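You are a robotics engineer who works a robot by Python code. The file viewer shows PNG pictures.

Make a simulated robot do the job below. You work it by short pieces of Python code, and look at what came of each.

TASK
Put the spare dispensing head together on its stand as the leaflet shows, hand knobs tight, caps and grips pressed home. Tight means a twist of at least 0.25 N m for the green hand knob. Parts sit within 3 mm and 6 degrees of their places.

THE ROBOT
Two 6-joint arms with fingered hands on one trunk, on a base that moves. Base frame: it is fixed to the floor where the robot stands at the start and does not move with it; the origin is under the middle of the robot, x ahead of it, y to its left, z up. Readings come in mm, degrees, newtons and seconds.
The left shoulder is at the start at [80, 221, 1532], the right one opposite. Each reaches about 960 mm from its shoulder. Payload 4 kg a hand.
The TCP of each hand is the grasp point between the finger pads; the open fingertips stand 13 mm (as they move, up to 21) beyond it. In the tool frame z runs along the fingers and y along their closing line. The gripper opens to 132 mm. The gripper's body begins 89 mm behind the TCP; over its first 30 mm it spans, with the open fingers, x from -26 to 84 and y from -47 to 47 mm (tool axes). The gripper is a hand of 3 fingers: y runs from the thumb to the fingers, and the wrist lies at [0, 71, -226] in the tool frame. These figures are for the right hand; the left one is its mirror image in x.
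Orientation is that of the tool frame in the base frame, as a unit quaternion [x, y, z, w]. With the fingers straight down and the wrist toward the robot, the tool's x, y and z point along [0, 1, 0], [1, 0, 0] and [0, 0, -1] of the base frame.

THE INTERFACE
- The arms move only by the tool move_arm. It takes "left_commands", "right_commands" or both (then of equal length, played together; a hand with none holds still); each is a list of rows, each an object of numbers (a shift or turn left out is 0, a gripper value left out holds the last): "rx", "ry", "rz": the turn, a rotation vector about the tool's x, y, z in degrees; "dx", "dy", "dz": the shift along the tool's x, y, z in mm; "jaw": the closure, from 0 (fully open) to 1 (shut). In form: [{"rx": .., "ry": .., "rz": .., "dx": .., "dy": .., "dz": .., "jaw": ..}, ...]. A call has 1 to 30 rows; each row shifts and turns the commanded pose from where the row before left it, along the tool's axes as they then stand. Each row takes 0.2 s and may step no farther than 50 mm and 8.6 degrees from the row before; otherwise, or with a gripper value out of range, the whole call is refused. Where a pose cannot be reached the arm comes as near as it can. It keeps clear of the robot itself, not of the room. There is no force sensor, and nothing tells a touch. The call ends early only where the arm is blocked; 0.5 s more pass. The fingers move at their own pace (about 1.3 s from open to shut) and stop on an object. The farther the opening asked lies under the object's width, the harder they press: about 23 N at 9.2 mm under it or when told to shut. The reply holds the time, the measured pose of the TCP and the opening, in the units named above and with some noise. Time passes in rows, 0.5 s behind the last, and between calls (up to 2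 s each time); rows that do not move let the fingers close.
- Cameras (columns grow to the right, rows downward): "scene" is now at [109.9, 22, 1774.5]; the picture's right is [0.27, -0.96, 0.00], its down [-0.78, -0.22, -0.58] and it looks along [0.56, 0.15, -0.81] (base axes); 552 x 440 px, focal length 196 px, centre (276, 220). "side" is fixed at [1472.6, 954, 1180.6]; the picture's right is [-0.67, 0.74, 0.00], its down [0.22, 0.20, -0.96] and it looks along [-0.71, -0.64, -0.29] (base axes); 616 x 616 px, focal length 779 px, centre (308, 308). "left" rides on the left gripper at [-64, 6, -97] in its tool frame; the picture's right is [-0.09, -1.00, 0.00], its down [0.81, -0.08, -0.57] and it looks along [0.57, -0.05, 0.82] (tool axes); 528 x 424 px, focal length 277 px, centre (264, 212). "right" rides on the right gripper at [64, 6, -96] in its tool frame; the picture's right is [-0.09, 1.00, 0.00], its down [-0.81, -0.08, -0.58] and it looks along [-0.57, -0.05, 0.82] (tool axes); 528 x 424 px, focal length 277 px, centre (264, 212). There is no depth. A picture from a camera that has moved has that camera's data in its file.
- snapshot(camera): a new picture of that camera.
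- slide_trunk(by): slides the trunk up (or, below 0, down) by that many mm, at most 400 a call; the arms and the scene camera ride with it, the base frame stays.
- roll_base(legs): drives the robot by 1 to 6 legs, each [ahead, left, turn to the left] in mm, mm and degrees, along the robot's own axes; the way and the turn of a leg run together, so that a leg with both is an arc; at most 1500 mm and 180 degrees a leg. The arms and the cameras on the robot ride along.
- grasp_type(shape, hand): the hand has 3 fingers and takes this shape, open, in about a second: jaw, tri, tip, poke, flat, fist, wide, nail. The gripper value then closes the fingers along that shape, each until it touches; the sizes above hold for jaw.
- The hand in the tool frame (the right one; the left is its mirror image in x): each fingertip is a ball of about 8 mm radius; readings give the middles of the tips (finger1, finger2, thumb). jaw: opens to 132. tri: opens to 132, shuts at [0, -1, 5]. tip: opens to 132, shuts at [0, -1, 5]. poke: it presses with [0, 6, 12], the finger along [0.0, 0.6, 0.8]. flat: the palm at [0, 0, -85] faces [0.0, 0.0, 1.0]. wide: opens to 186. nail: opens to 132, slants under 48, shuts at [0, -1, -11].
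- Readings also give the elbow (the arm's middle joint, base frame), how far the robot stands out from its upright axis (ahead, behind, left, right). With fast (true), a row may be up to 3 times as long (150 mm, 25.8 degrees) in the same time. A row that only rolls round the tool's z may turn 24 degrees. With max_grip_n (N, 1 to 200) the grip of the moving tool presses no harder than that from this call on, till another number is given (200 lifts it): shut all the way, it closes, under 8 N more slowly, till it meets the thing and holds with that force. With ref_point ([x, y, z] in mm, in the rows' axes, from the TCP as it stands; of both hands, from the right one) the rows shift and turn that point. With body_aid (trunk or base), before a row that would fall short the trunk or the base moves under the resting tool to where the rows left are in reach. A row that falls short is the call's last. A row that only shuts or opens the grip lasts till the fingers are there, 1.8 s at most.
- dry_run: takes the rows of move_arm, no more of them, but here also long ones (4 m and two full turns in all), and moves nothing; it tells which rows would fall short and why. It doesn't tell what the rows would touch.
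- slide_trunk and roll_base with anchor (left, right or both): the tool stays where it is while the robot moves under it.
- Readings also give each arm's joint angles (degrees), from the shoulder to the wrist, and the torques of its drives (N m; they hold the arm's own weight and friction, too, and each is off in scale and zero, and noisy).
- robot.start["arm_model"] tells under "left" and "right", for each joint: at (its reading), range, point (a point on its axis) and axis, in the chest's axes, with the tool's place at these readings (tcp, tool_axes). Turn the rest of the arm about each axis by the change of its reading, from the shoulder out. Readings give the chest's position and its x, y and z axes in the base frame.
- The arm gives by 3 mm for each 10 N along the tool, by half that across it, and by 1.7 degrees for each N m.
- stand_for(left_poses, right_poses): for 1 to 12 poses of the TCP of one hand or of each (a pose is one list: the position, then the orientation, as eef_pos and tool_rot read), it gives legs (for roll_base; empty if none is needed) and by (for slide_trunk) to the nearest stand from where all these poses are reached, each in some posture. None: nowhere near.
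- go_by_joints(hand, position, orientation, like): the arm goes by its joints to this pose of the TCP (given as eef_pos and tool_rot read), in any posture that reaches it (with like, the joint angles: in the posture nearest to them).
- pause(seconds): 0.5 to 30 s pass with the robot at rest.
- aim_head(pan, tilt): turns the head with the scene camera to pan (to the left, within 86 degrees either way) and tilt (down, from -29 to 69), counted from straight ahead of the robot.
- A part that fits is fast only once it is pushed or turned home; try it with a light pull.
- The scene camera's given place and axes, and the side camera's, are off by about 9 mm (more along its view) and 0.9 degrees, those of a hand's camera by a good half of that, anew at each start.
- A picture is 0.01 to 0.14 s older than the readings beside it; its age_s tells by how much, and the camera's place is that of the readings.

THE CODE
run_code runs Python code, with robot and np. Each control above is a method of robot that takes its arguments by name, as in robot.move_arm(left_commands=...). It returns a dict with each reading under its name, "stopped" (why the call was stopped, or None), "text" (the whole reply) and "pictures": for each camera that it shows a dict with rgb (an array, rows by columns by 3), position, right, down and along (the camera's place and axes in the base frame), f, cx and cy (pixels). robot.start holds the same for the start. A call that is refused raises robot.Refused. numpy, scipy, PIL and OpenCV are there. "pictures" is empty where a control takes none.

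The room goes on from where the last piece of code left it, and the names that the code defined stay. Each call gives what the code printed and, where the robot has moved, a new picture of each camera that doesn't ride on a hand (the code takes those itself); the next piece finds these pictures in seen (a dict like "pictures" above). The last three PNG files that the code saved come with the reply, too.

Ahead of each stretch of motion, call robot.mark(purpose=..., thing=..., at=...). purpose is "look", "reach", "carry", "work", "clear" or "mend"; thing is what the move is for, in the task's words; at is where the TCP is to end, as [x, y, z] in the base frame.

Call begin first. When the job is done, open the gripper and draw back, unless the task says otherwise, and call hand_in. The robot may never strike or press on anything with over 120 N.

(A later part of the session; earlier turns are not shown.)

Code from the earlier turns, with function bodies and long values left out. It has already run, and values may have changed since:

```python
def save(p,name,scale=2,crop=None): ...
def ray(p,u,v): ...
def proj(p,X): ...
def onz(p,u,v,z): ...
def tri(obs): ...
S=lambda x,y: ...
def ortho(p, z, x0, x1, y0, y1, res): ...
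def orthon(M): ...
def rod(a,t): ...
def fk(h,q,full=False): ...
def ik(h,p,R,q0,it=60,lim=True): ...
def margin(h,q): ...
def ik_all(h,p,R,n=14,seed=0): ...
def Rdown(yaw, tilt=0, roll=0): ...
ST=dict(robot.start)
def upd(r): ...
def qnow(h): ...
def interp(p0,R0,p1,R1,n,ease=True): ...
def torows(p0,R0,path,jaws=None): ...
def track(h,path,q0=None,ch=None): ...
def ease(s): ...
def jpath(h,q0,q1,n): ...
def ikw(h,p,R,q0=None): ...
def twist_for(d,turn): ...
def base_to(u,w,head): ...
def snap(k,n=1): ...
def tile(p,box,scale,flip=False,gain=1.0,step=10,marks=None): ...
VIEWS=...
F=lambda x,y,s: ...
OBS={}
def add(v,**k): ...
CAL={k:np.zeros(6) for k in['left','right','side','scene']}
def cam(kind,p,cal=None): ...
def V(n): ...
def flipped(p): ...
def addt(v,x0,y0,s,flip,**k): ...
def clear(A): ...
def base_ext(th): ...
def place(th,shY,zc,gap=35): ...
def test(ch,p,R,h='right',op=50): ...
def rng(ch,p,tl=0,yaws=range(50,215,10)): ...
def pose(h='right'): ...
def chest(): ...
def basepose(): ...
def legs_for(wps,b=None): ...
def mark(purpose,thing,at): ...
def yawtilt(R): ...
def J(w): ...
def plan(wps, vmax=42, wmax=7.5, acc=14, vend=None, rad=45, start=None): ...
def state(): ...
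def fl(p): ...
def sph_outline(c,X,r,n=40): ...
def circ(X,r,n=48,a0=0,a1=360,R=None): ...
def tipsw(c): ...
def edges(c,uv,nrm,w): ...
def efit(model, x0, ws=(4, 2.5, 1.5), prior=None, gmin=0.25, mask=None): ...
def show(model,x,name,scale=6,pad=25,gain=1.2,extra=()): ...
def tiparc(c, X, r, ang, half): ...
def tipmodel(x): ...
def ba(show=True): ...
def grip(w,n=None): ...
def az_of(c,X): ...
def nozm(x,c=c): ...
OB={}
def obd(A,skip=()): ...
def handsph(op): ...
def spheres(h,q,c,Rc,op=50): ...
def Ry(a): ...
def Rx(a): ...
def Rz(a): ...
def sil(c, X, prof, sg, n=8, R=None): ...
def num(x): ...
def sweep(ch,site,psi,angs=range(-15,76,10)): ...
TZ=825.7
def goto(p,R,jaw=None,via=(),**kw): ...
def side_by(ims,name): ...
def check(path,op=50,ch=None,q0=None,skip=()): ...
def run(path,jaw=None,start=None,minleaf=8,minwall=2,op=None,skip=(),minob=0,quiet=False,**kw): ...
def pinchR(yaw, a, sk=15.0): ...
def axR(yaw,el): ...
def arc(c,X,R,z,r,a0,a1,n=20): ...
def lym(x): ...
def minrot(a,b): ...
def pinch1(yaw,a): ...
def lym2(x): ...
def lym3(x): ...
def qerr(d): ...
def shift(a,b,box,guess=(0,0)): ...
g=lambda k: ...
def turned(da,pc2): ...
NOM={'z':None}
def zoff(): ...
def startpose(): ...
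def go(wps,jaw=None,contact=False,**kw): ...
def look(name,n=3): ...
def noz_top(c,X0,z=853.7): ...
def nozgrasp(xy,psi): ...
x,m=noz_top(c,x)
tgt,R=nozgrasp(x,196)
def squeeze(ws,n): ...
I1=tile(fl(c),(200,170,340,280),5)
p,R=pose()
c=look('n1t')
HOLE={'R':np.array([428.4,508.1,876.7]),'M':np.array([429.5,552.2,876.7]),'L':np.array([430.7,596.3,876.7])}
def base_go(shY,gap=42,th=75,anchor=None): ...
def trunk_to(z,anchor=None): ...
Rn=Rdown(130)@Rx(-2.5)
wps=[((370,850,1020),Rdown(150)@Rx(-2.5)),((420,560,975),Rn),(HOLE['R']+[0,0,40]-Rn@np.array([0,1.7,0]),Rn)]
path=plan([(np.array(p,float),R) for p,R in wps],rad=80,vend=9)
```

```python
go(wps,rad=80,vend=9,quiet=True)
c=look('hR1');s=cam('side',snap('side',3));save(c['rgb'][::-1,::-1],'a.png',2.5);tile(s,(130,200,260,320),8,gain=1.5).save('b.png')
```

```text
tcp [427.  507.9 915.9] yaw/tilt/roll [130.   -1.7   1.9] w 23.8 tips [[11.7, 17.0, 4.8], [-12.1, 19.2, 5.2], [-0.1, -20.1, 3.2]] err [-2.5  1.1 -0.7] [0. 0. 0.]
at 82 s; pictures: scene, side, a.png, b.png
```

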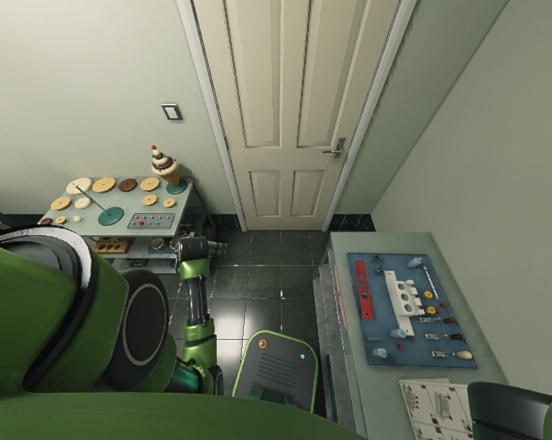

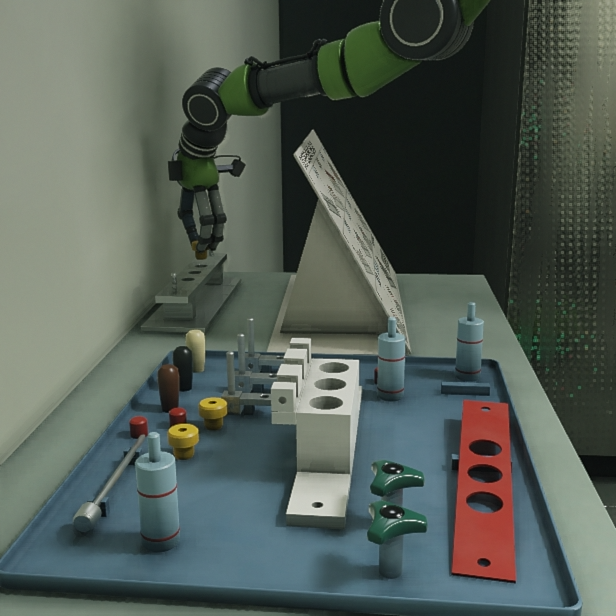

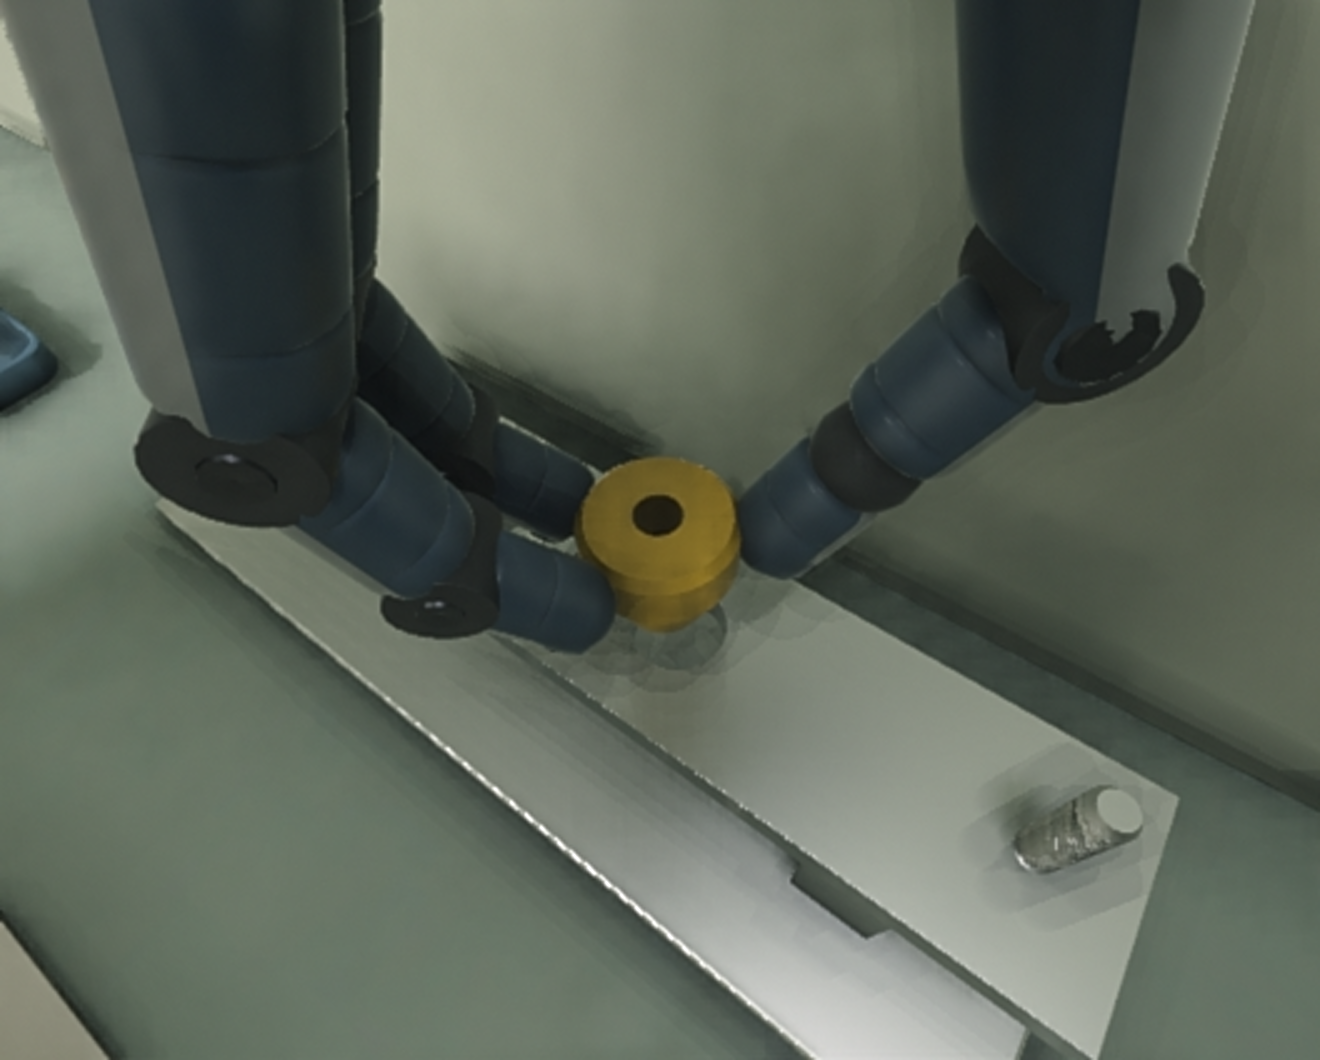

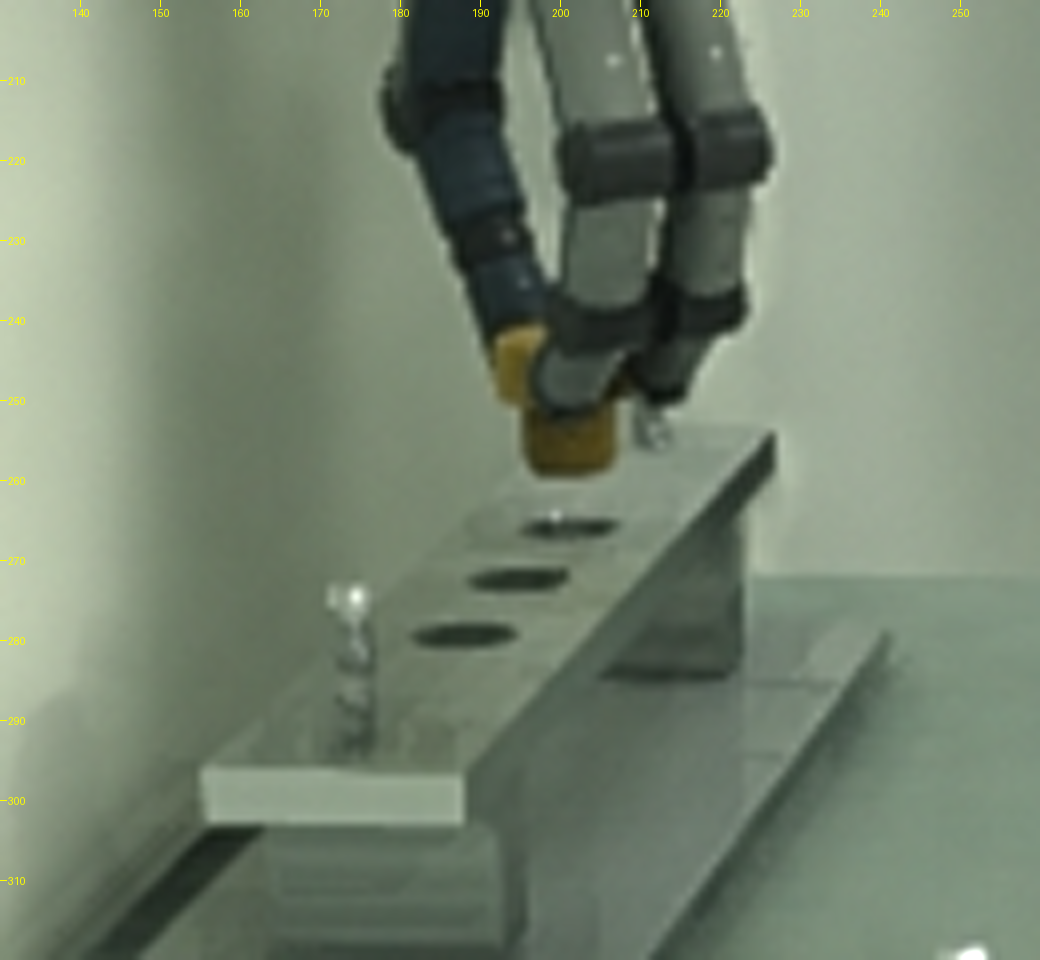

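```python
def stretch(c,box):
    x0,y0,x1,y1=box;q=dict(c);im=c['rgb'].astype(np.float32);sub=im[y0:y1,x0:x1];lo,hi=np.percentile(sub,1),np.percentile(sub,99.5)
    q['rgb']=np.clip((im-lo)/(hi-lo)*255,0,255).astype(np.uint8);return q
c=look('hR1',8);cf=fl(c);b=(220,170,320,290)
side_by([tile(stretch(cf,b),b,8,marks=[proj(cf,circ(HOLE['R'],10.3))]),tile(cf,(390,295,485,424),7.4)],'a.png')
```

```text
at 82 s; pictures: a.png
```

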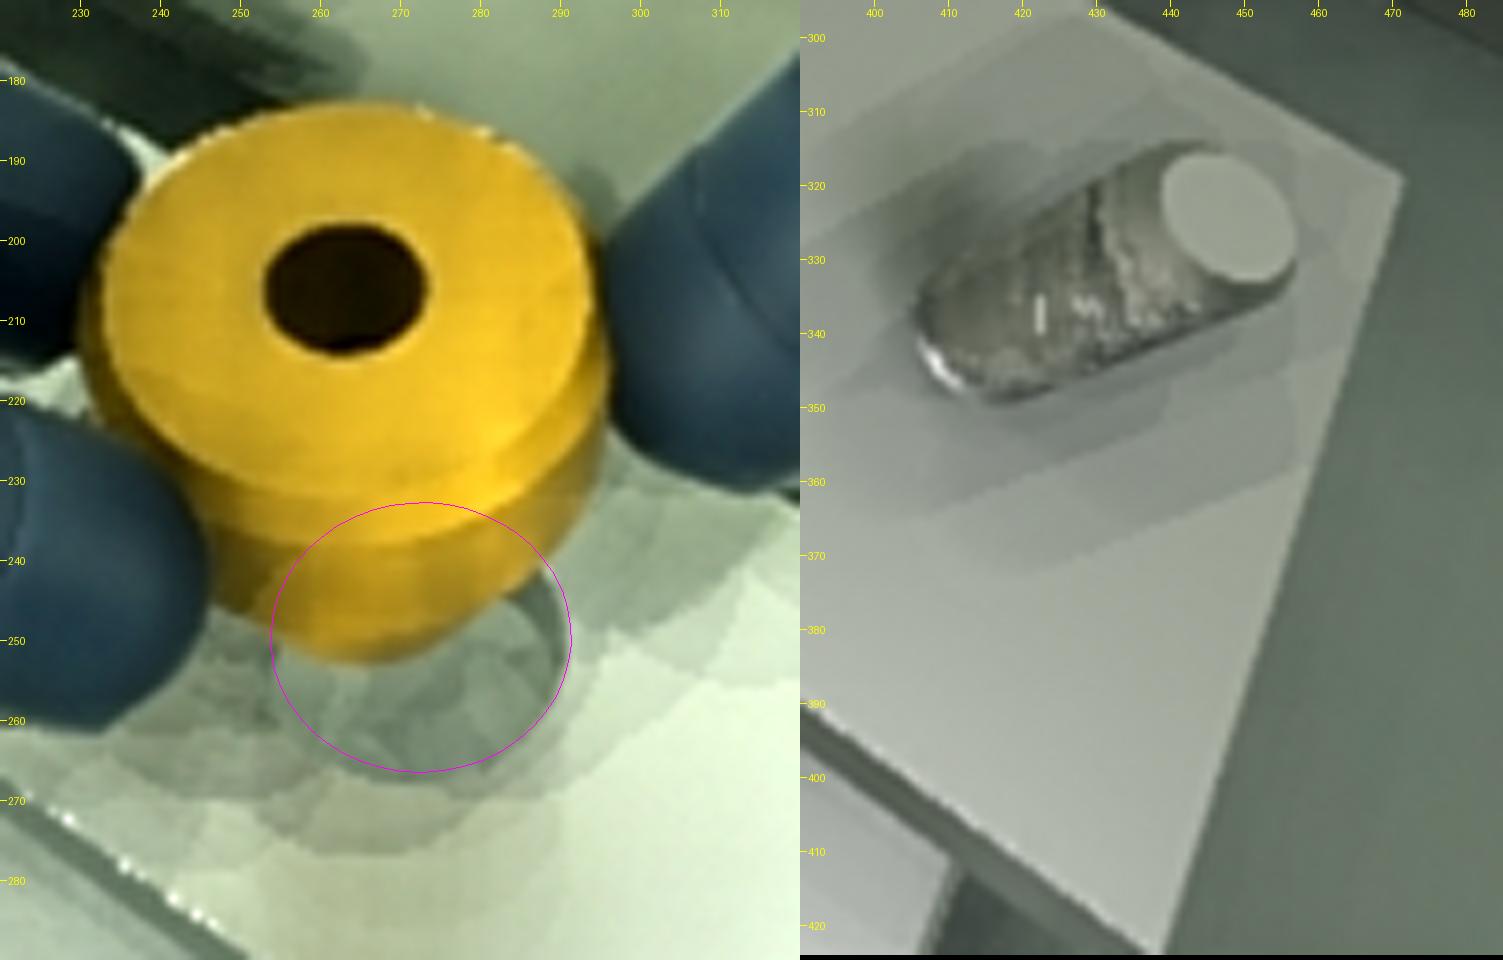

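```python
addt('hR1',390-800/7.4,295,7.4,True,sRt=(1228,217),tBR=(1404,177))
OBS[('hR1','hR')]=np.array([528-272.3,424-250.7])
PT=ba();print({k:PT[k] for k in['hR','hM','hL','sRt','sRb','sLt','sLb','tBR','tFR']})
def line(a,b,n=15):return np.array(a,float)+np.linspace(0,1,n)[:,None]*(np.array(b,float)-np.array(a,float))
def frame(x,y,z,yaw):
    R=Rz(yaw);o=np.array([x,y,z]);return lambda P:np.asarray(P,float)@R.T+o
c=V('hR1');cA=cam('right',VIEWS['Ar'][1],CAL['right']+ba.dv['Ar']);cS=V('S')
def standm(x):
    T=frame(*x[:4]);hl,hw,pitch,hr,so,sh,sr=x[4:]
    M=[(c,T(line((hw,-hl+2,0),(hw,-35,0),30))),(c,T(line((-hw,-hl+3,0),(-hw,-20,0),30))),(c,T(line((hw-2,-hl,0),(-hw+3,-hl,0)))),(c,T(circ((0,-so,sh),sr,20))),(c,T(circ((0,-pitch,0),hr,20,160,330)))]
    for k in(cA,cS):M+=[(k,T(circ((0,j*pitch,0),hr,16))) for j in(-1,0,1)]
    M+=[(cA,T(line((hw,-hl+2,0),(hw,30,0),30))),(cA,T(line((hw-2,-hl,0),(-hw+3,-hl,0)))),(cS,T(line((hw-2,hl,0),(-hw+3,hl,0)))),(cS,T(line((-hw,-hl+3,0),(-hw,hl,0),30)))]
    return M
x=efit(standm,[429.5,552,876.7,-1.5,138,24.5,44,10.4,123,30,2.8],ws=(3,2,1.5));print(x.round(2).tolist(),efit.info);SX=x.copy()
show(standm,x,'a.png',scale=5,pad=10)
def Rt(a,b):return Rx(a)@Ry(b)
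def nozh(x,c=None):
    c=nozh.c;X=x[:3];R=Rt(x[3],x[4])
    return [(c,circ(X,4.36,20,R=R)),(c,arc(c,X,R,0,13.0,-110,110,40)),(c,arc(c,X,R,0,13.0,150,210,12)),(c,arc(c,X,R,-1.9,14.8,-45,95,30)),(c,arc(c,X,R,-28,8.0,-25,40,12)),(c,arc(c,X,R,-11.9,14.8,30,70,8))]
nozh.c=c;p,R=c['tool']
x=efit(nozh,np.r_[p+R@[0,1.7,-2.7],0,0]);print(x,efit.info,'in tool',R.T@(x[:3]-p));show(nozh,x,'b.png',scale=9,pad=10);NH=x.copy()
```

```text
left [-3.55, 2.03, 6.29, 0.33, 0.13, 0.11]
right [0.85, -4.18, -2.79, -0.15, 0.14, 0.01]
side [-2.06, 1.3, 0.81, 0.42, -0.24, 0.44]
rms 0.25 [(('Ar', 'sRt'), [-0.4, 1.9]), (('S', 'sRb'), [1.0, 0.0])] known [ 0.  -0.5  0.1 -0.3 -0.7  0.1 -0.8  0.2 -1.1  0.1  0.  -0.6]
{'hR': array([427.9, 507.7, 876.5]), 'hM': array([429.4, 552.1, 876.7]), 'hL': array([430.8, 596.6, 876.7]), 'sRt': array([425.8, 430.1, 905.9]), 'sRb': array([424.8, 429.3, 875.8]), 'sLt': array([432. , 673.2, 906.1]), 'sLb': array([431.5, 677.4, 876.5]), 'tBR': array([449.5, 411.7, 875.9]), 'tFR': array([401.8, 413.7, 876. ])}
[429.07, 552.43, 876.37, -1.64, 139.89, 24.15, 44.51, 10.18, 122.09, 29.94, 2.95] n 293/301 med 0.16
[425.9 510.3 918.    0.2   0.8] n 116/122 med 0.10 in tool [-0.7  2.5 -1.8]
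at 82 s; pictures: b.png
```

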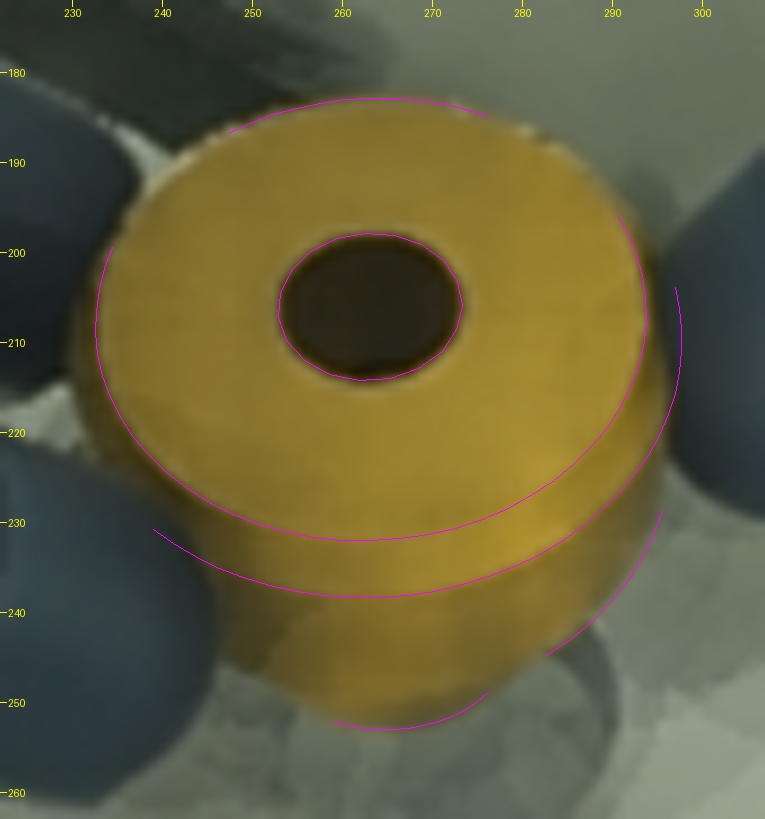

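```python
STAND=SX[:4].copy();TS=frame(*STAND)
HOLE={'R':TS((0,-44.4,0)),'M':TS((0,0,0)),'L':TS((0,44.4,0))};print(HOLE)
s=cam('side',snap('side',8))
def stem(x):
    X=np.array([x[0],509.9,x[1]]);return [(s,sil(s,X,((5,x[2]),(9.5,x[2])),g)) for g in(-1,1)]+[(s,arc(s,X,np.eye(3),0,8,-50,50,10))]
x=efit(stem,[426,891,9.5]);print(x,efit.info)
hm=lambda x:[(s,circ((x[0],507.9,x[1]),10.2,24))]
y=efit(hm,[427.8,876.4],ws=(2,1.5));print(y,efit.info)
show(stem,x,'a.png',scale=10,pad=14,gain=1.6,extra=hm(y))
```

```text
{'R': array([427.8, 508.1, 876.4]), 'M': array([429.1, 552.4, 876.4]), 'L': array([430.3, 596.8, 876.4])}
[427.  889.5   9.5] n 26/26 med 0.03
[428.2 876.3] n 24/24 med 0.12
at 82 s; pictures: a.png
```

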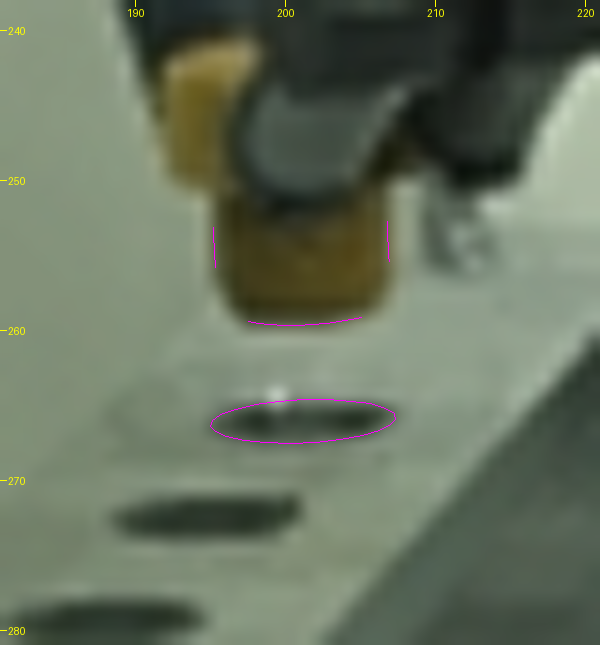

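```python
p,R=startpose();d=np.array([1.5,-2.4,0])
go([(p+d+[0,0,-8],R),(p+d+[0,0,-24],R)],vmax=6,rad=4,quiet=True)
c=look('hR2');s=cam('side',snap('side',3));side_by([tile(fl(c),(200,170,340,290),5,gain=1.3),tile(s,(170,225,240,290),9,gain=1.6)],'a.png')
```

```text
tcp [429.9 505.  891.9] yaw/tilt/roll [130.   -1.7   1.8] w 23.8 tips [[11.7, 17.0, 4.8], [-12.1, 19.2, 5.2], [-0.1, -20.1, 3.2]] err [ 1.4 -0.5 -0.5] [-0.1  0.1  0. ]
at 83 s; pictures: scene, side, a.png
```

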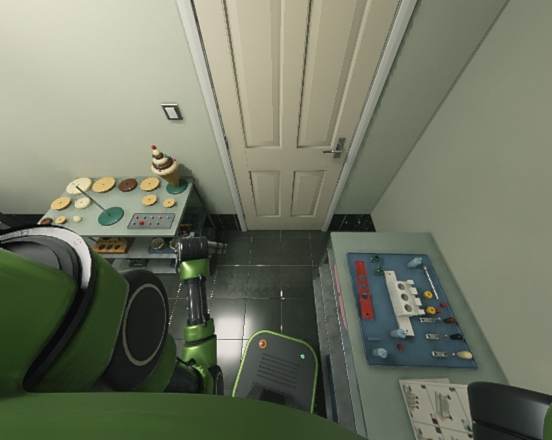

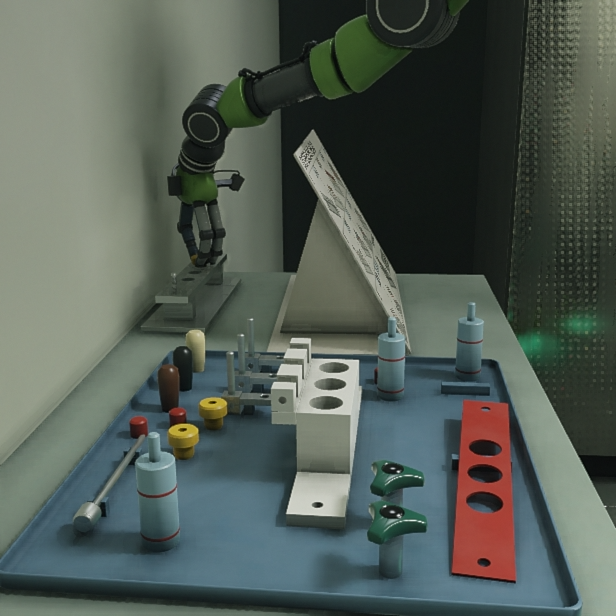

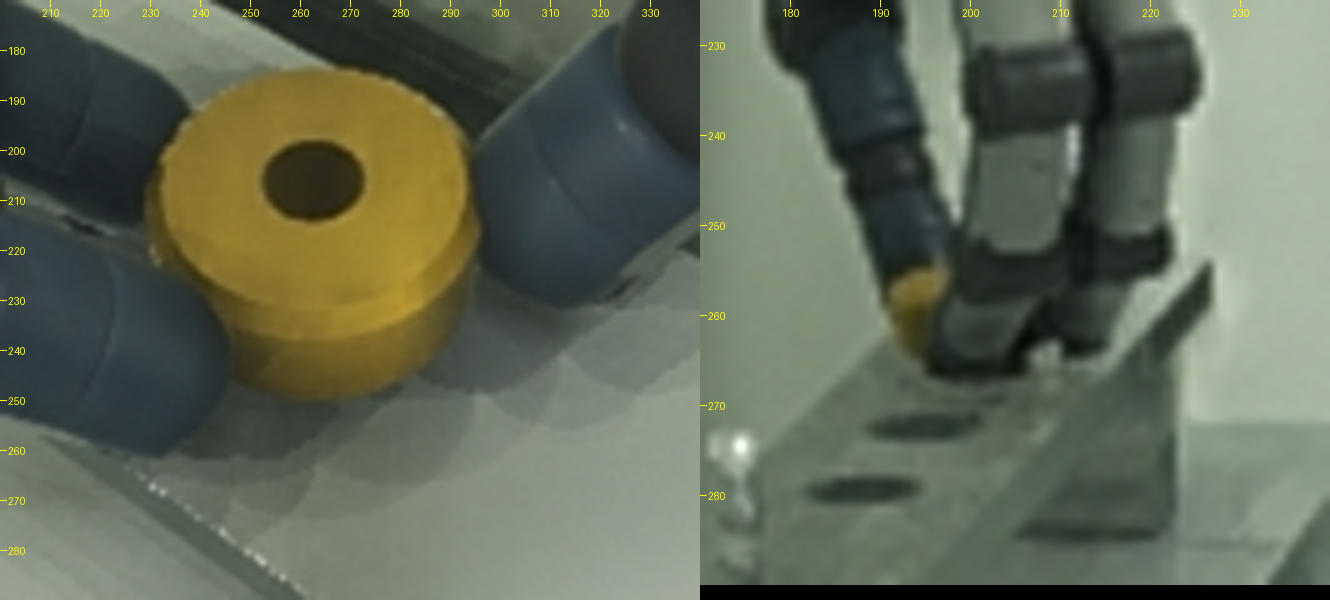

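```python
def release(ws):
    r=upd(robot.move_arm(right_commands=[dict(jaw=J(w)) for w in ws]));print('open:',state())
mark('clear','yellow nozzle',HOLE['R']+[0,0,60])
release((27,30,34))
p,R=startpose();go([(p+[0,0,45],R)],J(38),vmax=25,quiet=True)
c=look('hR3');s=cam('side',snap('side',3));side_by([tile(fl(c),(120,150,490,424),2.8,gain=1.2),tile(s,(150,225,240,310),7,gain=1.6)],'a.png')
OB['nR']=[('c',*HOLE['R'][:2],15,870,888.5)]
def bestpsi(gf,skip,op,psis=range(60,215,10),ch=None):
    ch=chest() if ch is None else ch;out=[]
    for ps in psis:
        p,R=gf(ps);t=test(ch,p,R,op=op)
        if t is None:continue
        d=obd(spheres('right',t[0],*ch,op),skip);d.pop('floor');k=min(d,key=d.get)
        out.append('%d:m%d e%d %s %.0f w%d l%d'%(ps,t[1],t[0][2],k,d[k],t[2][0],t[2][1]))
    print(' | '.join(out))
for k in('n2','n3'):bestpsi(lambda ps:nozgrasp(PT[k][:2],ps),(k,),36)
```

```text
open: tcp [430.1 505.  892.1] yaw/tilt/roll [130.   -1.7   1.9] w 34.4 tips [[11.8, 23.8, 5.1], [-12.4, 23.5, 5.1], [0.1, -25.9, 3.3]]
tcp [429.1 506.1 936.7] yaw/tilt/roll [130.   -1.7   1.9] w 38.8 tips [[12.0, 26.7, 4.9], [-12.4, 27.1, 5.0], [0.4, -27.9, 3.5]] err [-1.   1.2 -0.5] [-0.  0. -0.]
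150:m25 e27 pin -1 w124 l202 | 160:m32 e34 pin -2 w120 l195 | 170:m37 e39 pin -3 w118 l189 | 180:m40 e42 pin -3 w117 l182 | 190:m34 e45 pin -3 w118 l175 | 200:m18 e46 pin -2 w121 l169 | 210:m0 e47 pin -0 w125 l162
90:m19 e21 l1 -6 w149 l169 | 100:m28 e30 l1 0 w147 l173 | 110:m33 e36 l1 6 w146 l172 | 120:m36 e41 gBr 7 w146 l170 | 130:m41 e46 gBr -0 w146 l168 | 140:m46 e50 gBr -4 w145 l162 | 150:m51 e53 gBr -4 w140 l157 | 160:m54 e56 c2 -2 w136 l155 | 170:m51 e58 c2 -6 w133 l156 | 180:m38 e60 c2 -6 w133 l153 | 190:m24 e61 c2 -6 w134 l147 | 200:m8 e62 c2 -3 w136 l138
at 86 s; pictures: scene, side, a.png
```

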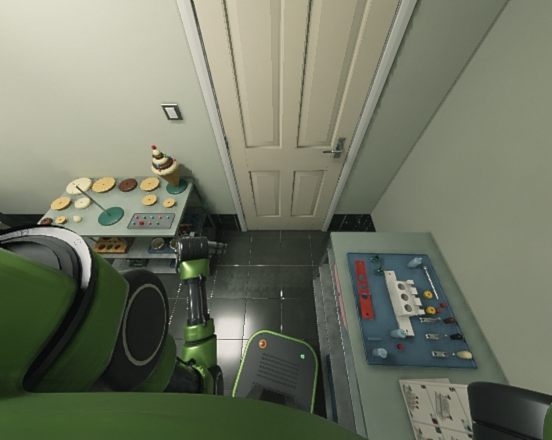

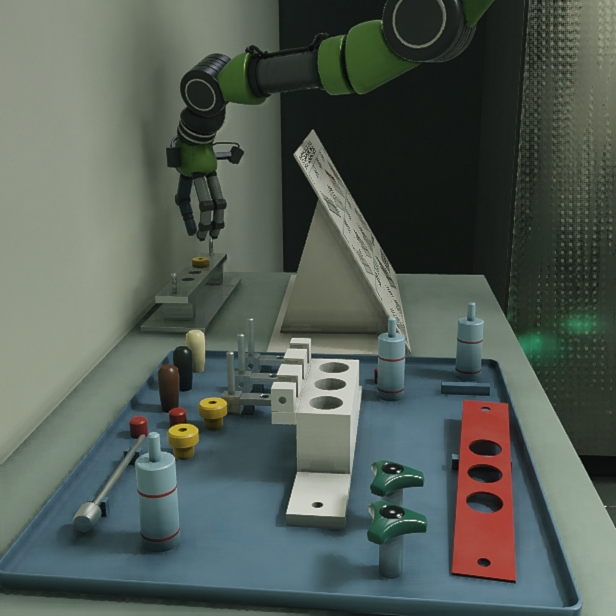

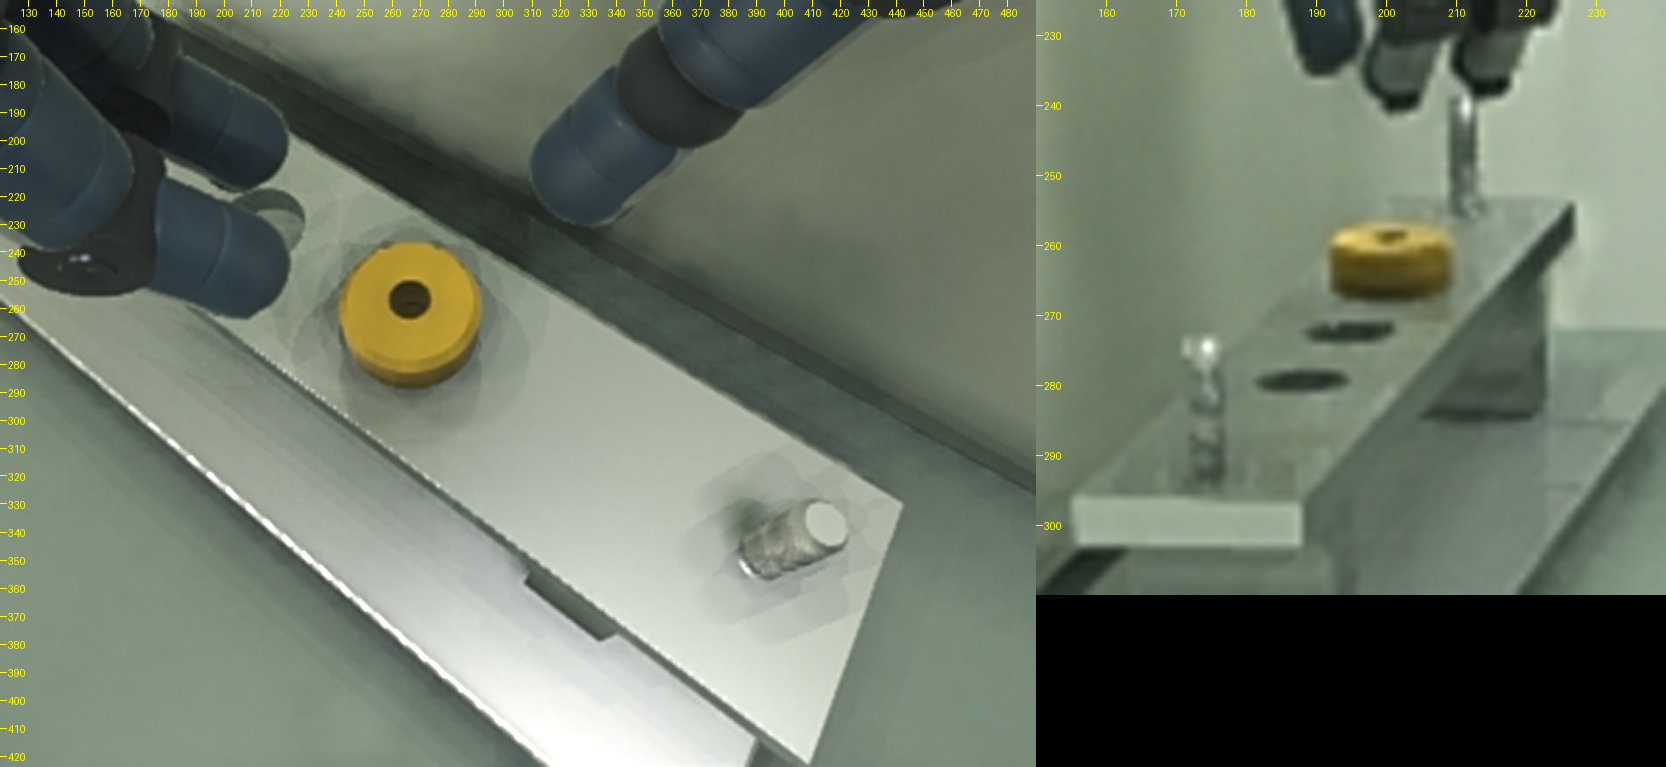

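```python
OB['pin']=[('b',375,1140,3,80,-1.6,TZ,841.5),('c',377,1210,11,TZ,847),('b',373.8,1093,9,4,-1.6,TZ,841),('b',376.3,1186,9,4,-1.6,TZ,841)]
def pick_nozzle(k,psi,via):
    tgt,R=nozgrasp(PT[k][:2],psi);mark('reach','yellow nozzle',tgt)
    go(via+[(tgt+[0,0,85],R),(tgt+[0,0,16],R)],J(38),rad=60,vend=10,skip=(k,))
    c=look(k+'h');x,m=noz_top(c,PT[k]);print(x,PT[k],efit.info);show(m,x,'a.png',pad=70,scale=4);return x
xy=pick_nozzle('n3',116,[((410,620,985),Rdown(125)),((360,880,985),Rdown(120))])
```

```text
{'n': 18, 'err': 0.0, 'margin': 12, 'wall': 26, 'leaf': 40, 'q': array([ 39.,  27.,  46., -37., -83., -72.]), 'near': {}}
tcp [ 314.1 1009.9  866.1] yaw/tilt/roll [116.1  -1.1   2.1] w 38.8 tips [[12.0, 26.7, 4.9], [-12.4, 27.1, 5.0], [0.4, -27.9, 3.5]] err [ 1.3 -0.2 -0.8] [-0.2 -0.   0.1]
[ 312. 1012.] [ 312.  1011.8  854.2] n 65/70 med 0.24
at 90 s; pictures: scene, side, a.png
```

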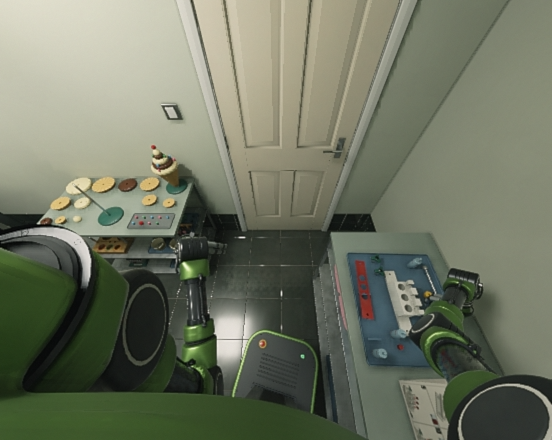

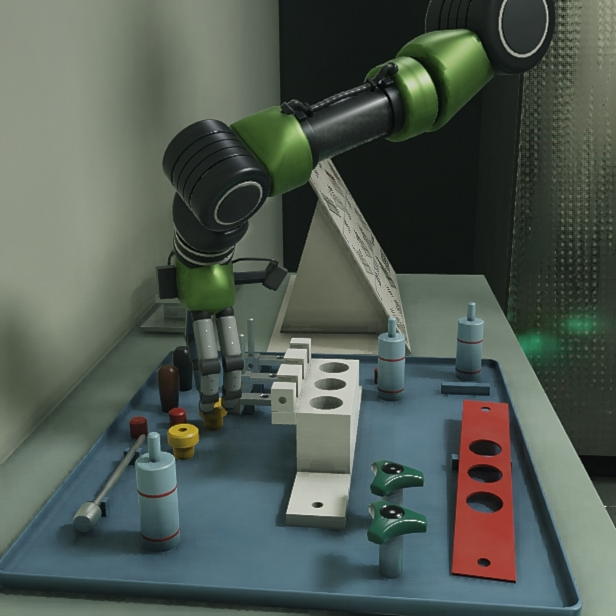

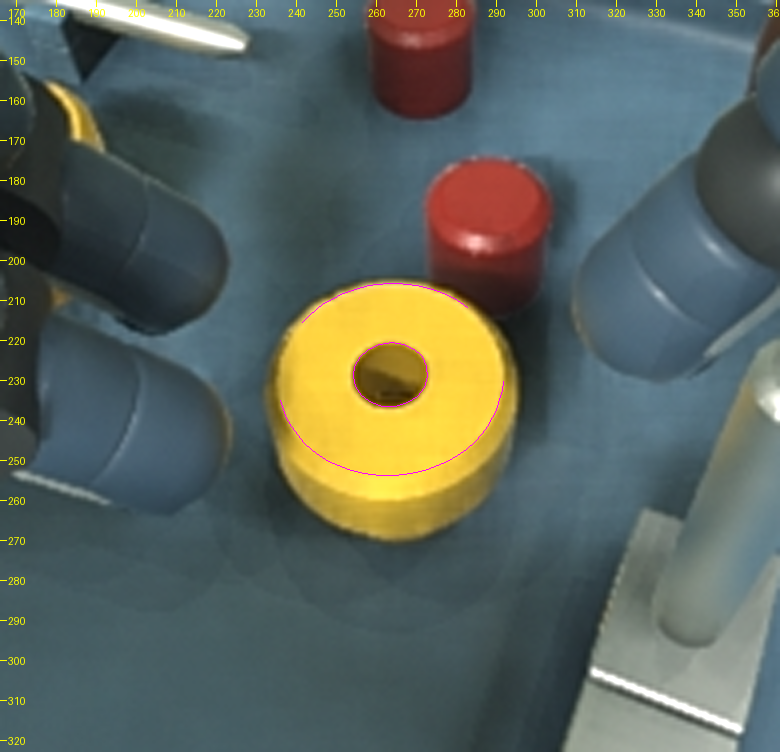

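```python
def take_nozzle(k,xy,psi):
    tgt,R=nozgrasp(xy,psi)
    go([(tgt,R)],J(33),vmax=9,quiet=True,skip=(k,))
    squeeze((29,26,23,21.5,21.5),5);OB.pop(k)
    c=look(k+'s');nozh.c=c;p,R=c['tool'];x=efit(nozh,np.r_[p+R@[0,1.7,-2.7],0,0]);print(x,efit.info,'in tool',R.T@(x[:3]-p));show(nozh,x,'a.png',scale=6,pad=25)
take_nozzle('n3',xy,116)
```

```text
tcp [ 313.8 1010.3  850. ] yaw/tilt/roll [115.7  -1.2   2.4] w 32.8 tips [[12.5, 24.8, 5.4], [-12.4, 24.0, 5.1], [0.5, -26.0, 4.8]] err [ 1.   0.  -0.9] [ 0.2  0.1 -0.3]
grip: tcp [ 313.7 1010.4  850.1] yaw/tilt/roll [115.9  -1.2   2.4] w 25.9 tips [[12.5, 20.2, 5.3], [-12.0, 18.5, 4.1], [-0.1, -21.0, 3.5]]
[ 311.8 1011.5  853.3    0.2   -1.9] n 118/122 med 0.17 in tool [ 1.3  2.  -2.9]
at 93 s; pictures: scene, side, a.png
```

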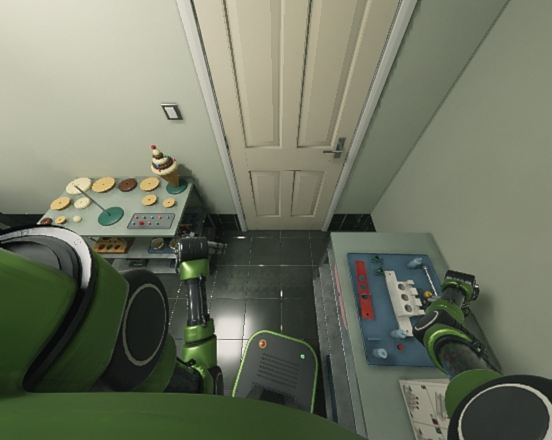

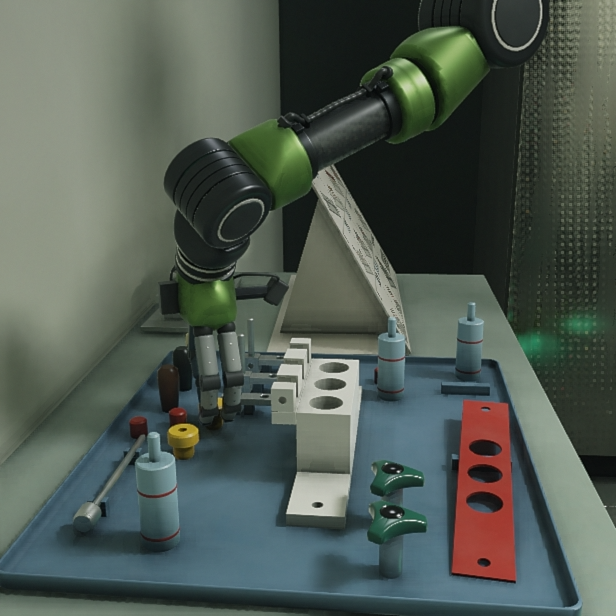

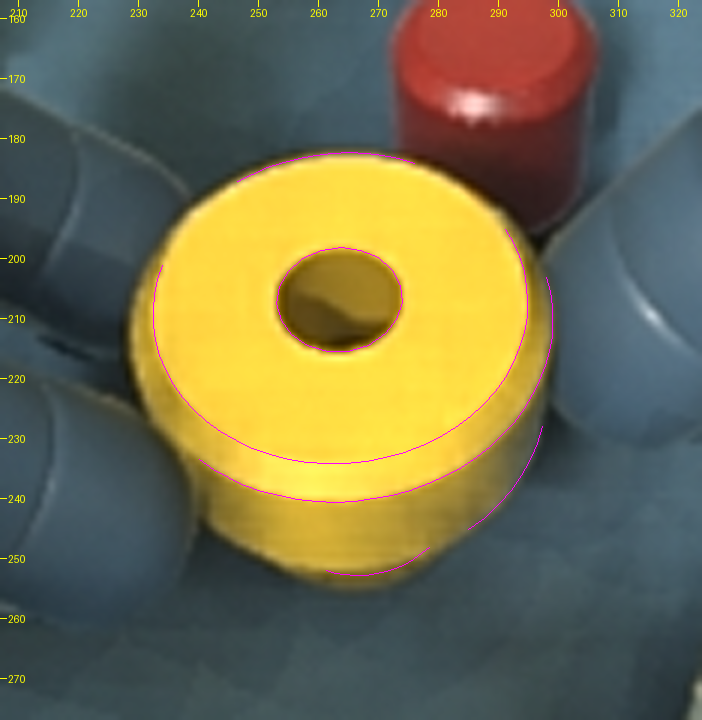

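```python
def carry_nozzle(k,psi=132):
    Rn=Rdown(psi)@Rx(-2.5);p,R=startpose();mark('carry','yellow nozzle',HOLE[k]+[0,0,15])
    e=HOLE[k]+[0,0,38]-Rn@np.array([0.5,2.0,0])
    go([(p+[0,0,105],R),((375,860,990),Rdown(128)@Rx(-2.5)),(e+[-6,25,60],Rn),(e,Rn)],rad=55,vend=9)
    c=look('h'+k,5);s=cam('side',snap('side',5));nozh.c=c;p,R=c['tool']
    x=efit(nozh,np.r_[p+R@[0,1.7,-2.7],0,0]);print('held',x,efit.info,'in tool',R.T@(x[:3]-p));bot=x[:3]-28*Rt(x[3],x[4])[:,2]
    def sm(y):
        T=frame(y[0],y[1],STAND[2],STAND[3]);j={'M':0,'L':44.4}[k]
        return [(c,T(line((24.15,-110+j,0),(24.15,-40+j,0),25))),(c,T(line((-24.15,-110+j,0),(-24.15,-15+j,0),25))),(c,T(circ((0,j,0),10.3,20,170,300))),(c,T(circ((0,-122.1,30),2.95,20)))]
    y=efit(sm,STAND[:2],ws=(3,1.5));print('stand',y,efit.info)
    h=HOLE[k][:2]+y-STAND[:2];print('hand cam: move by',h-bot[:2],'gap',bot[2]-STAND[2])
    st=lambda z:[(s,sil(s,np.array([z[0],bot[1],z[1]]),((5,9.5),(9.5,9.5)),g)) for g in(-1,1)]+[(s,arc(s,np.array([z[0],bot[1],z[1]]),np.eye(3),0,8,-50,50,10))]
    z=efit(st,[bot[0],bot[2]]);print('side cam: move X by',HOLE[k][0]+0.4-z[0],'gap',z[1]-STAND[2],efit.info)
    show(sm,y,'a.png',scale=4,extra=nozh(x)+st(z),gain=1.4)
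carry_nozzle('M')
```

```text
{'n': 18, 'err': 0.0, 'margin': 15, 'wall': 23, 'leaf': 47, 'q': array([  92.,   29.,   51.,  -24.,  -50., -138.]), 'near': {}}
tcp [429.  552.1 912.5] yaw/tilt/roll [131.8  -1.7   1.9] w 24.0 tips [[12.4, 19.1, 5.6], [-11.4, 17.6, 4.9], [-0.6, -20.3, 2.6]] err [-1.7  0.8 -1.8] [ 0.   0.  -0.2]
held [426.4 552.  917.9  -1.4   0.2] n 109/122 med 0.12 in tool [ 2.   1.9 -4.7]
stand [429.9 551.2] n 64/90 med 0.18
hand cam: move by [ 3.5 -0.2] gap 13.574708457225142
side cam: move X by 2.937997489147733 gap 9.481338831079029 n 26/26 med 0.19
at 97 s; pictures: scene, side, a.png
```

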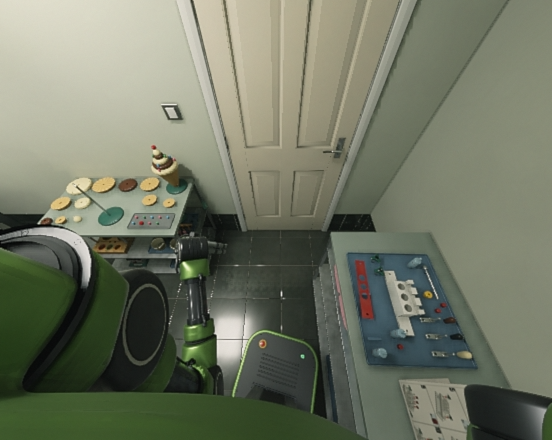

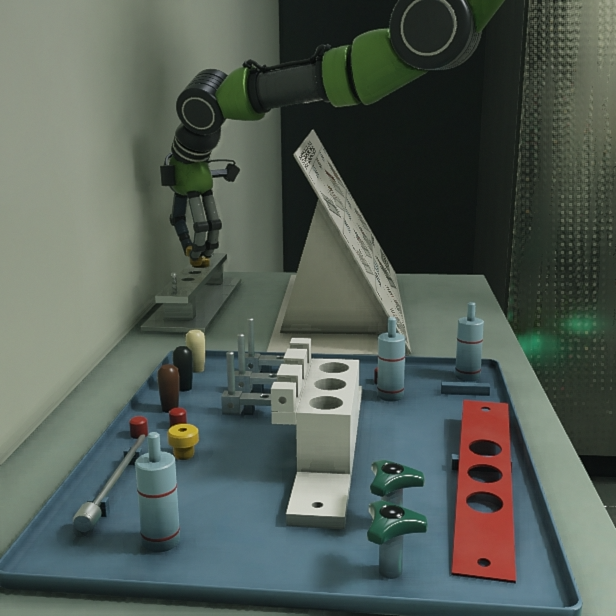

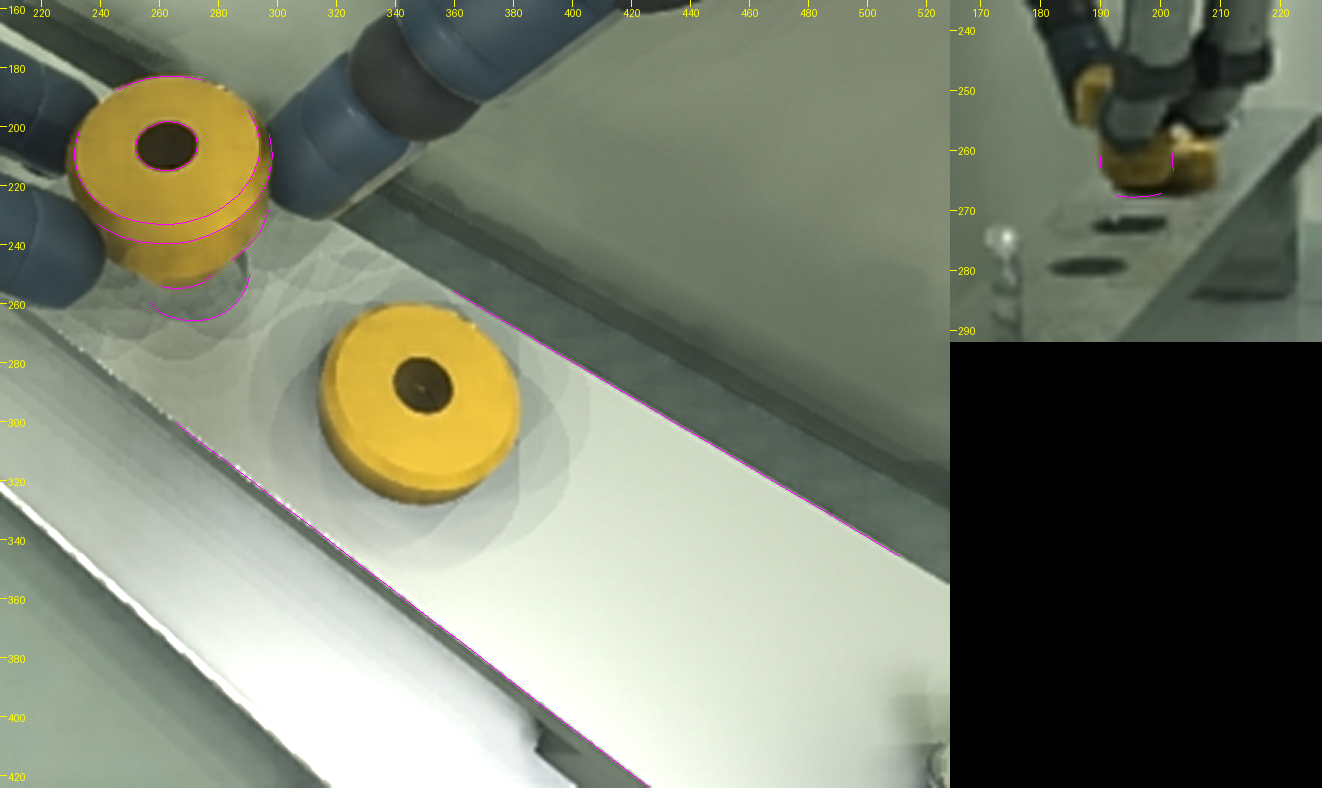

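```python
def seat_nozzle(k,d,gap):
    p,R=startpose();d=np.r_[d,0]
    go([(p+d+[0,0,-gap+5],R),(p+d+[0,0,-gap-10.8],R)],vmax=6,rad=4,quiet=True)
    c=look('h'+k+'2');a=V('h'+k)
    sh,cc=shift(g(a),g(c),(245,200,285,235));print('shift in hand px',sh,cc)
    side_by([tile(fl(a),(200,170,340,290),4,gain=1.3),tile(fl(c),(200,170,340,290),4,gain=1.3)],'a.png')
    return np.abs(sh).max()<1.5
if seat_nozzle('M',[2.8,-0.8],12):
    mark('clear','yellow nozzle',HOLE['M']+[0,0,60]);release((27,30,34));OB['nM']=[('c',*HOLE['M'][:2],15,870,888.5)]
    bestpsi(lambda ps:nozgrasp(PT['n2'][:2],ps),('n2',),36)
```

```text
tcp [432.7 551.9 892.2] yaw/tilt/roll [131.7  -1.8   2. ] w 22.8 tips [[12.2, 19.6, 4.6], [-11.8, 19.5, 5.9], [0.7, -20.1, 4.5]] err [0.9 0.6 1.3] [ 0.1  0.1 -0.1]
shift in hand px [ 1.  -0.8] 0.9959051064167196
open: tcp [432.8 549.9 890.6] yaw/tilt/roll [131.8  -1.7   1.9] w 34.4 tips [[11.9, 24.6, 5.0], [-11.6, 24.9, 4.8], [-0.2, -25.7, 3.2]]
140:m10 e12 pin 9 w130 l218 | 150:m26 e28 pin 6 w124 l201 | 160:m33 e35 pin 4 w120 l193 | 170:m37 e39 pin 3 w118 l187 | 180:m41 e43 pin 3 w117 l181 | 190:m35 e45 pin 3 w118 l174 | 200:m19 e47 pin 2 w121 l168 | 210:m1 e47 pin 3 w125 l161
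at 100 s; pictures: scene, side, a.png
```

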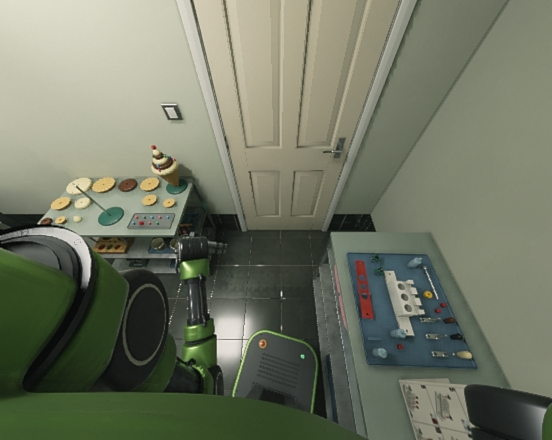

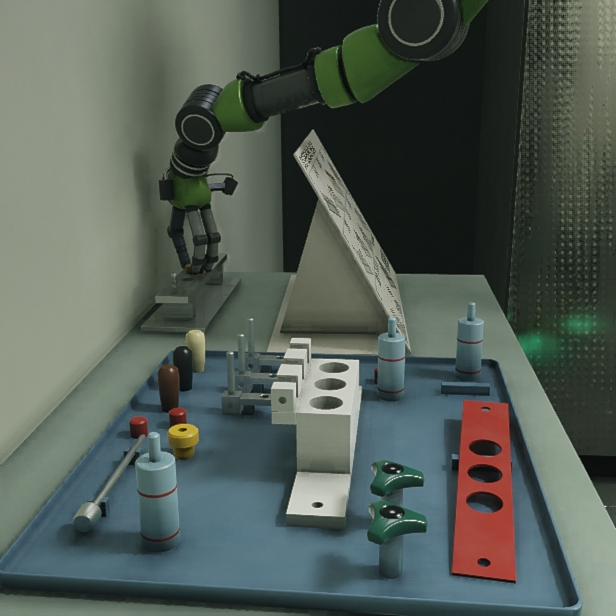

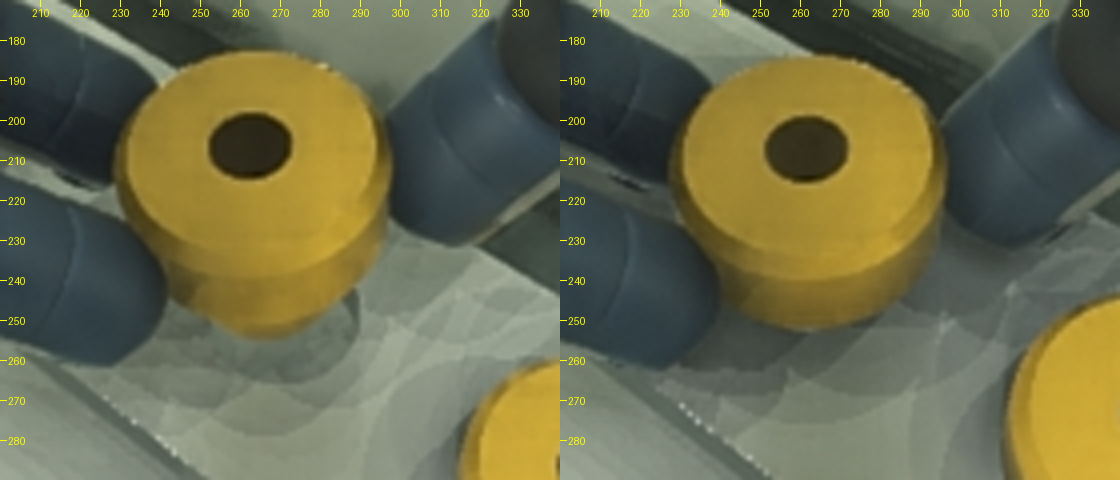

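```python
p,R=startpose()
xy=pick_nozzle('n2',153,[(p+[0,0,90],R),((360,880,985),Rdown(145))])
s=cam('side',snap('side',3));tile(s,(150,225,240,310),7,gain=1.6).save('b.png')
```

```text
{'n': 20, 'err': 0.0, 'margin': 15, 'wall': 21, 'leaf': 43, 'q': array([ 34.,  32.,  39., -40., -61., -95.]), 'near': {'nR': 11.4, 'nM': 8.4}}
tcp [ 328.1 1077.   864.8] yaw/tilt/roll [152.9  -2.3   0.9] w 38.3 tips [[11.9, 26.7, 5.0], [-11.3, 27.0, 4.6], [0.1, -28.6, 4.4]] err [-1.8  0.3 -2.1] [-0.2  0.1 -0.1]
[ 328.9 1076.5] [ 328.2 1077.6  854.2] n 64/70 med 0.22
at 104 s; pictures: scene, side, a.png, b.png
```

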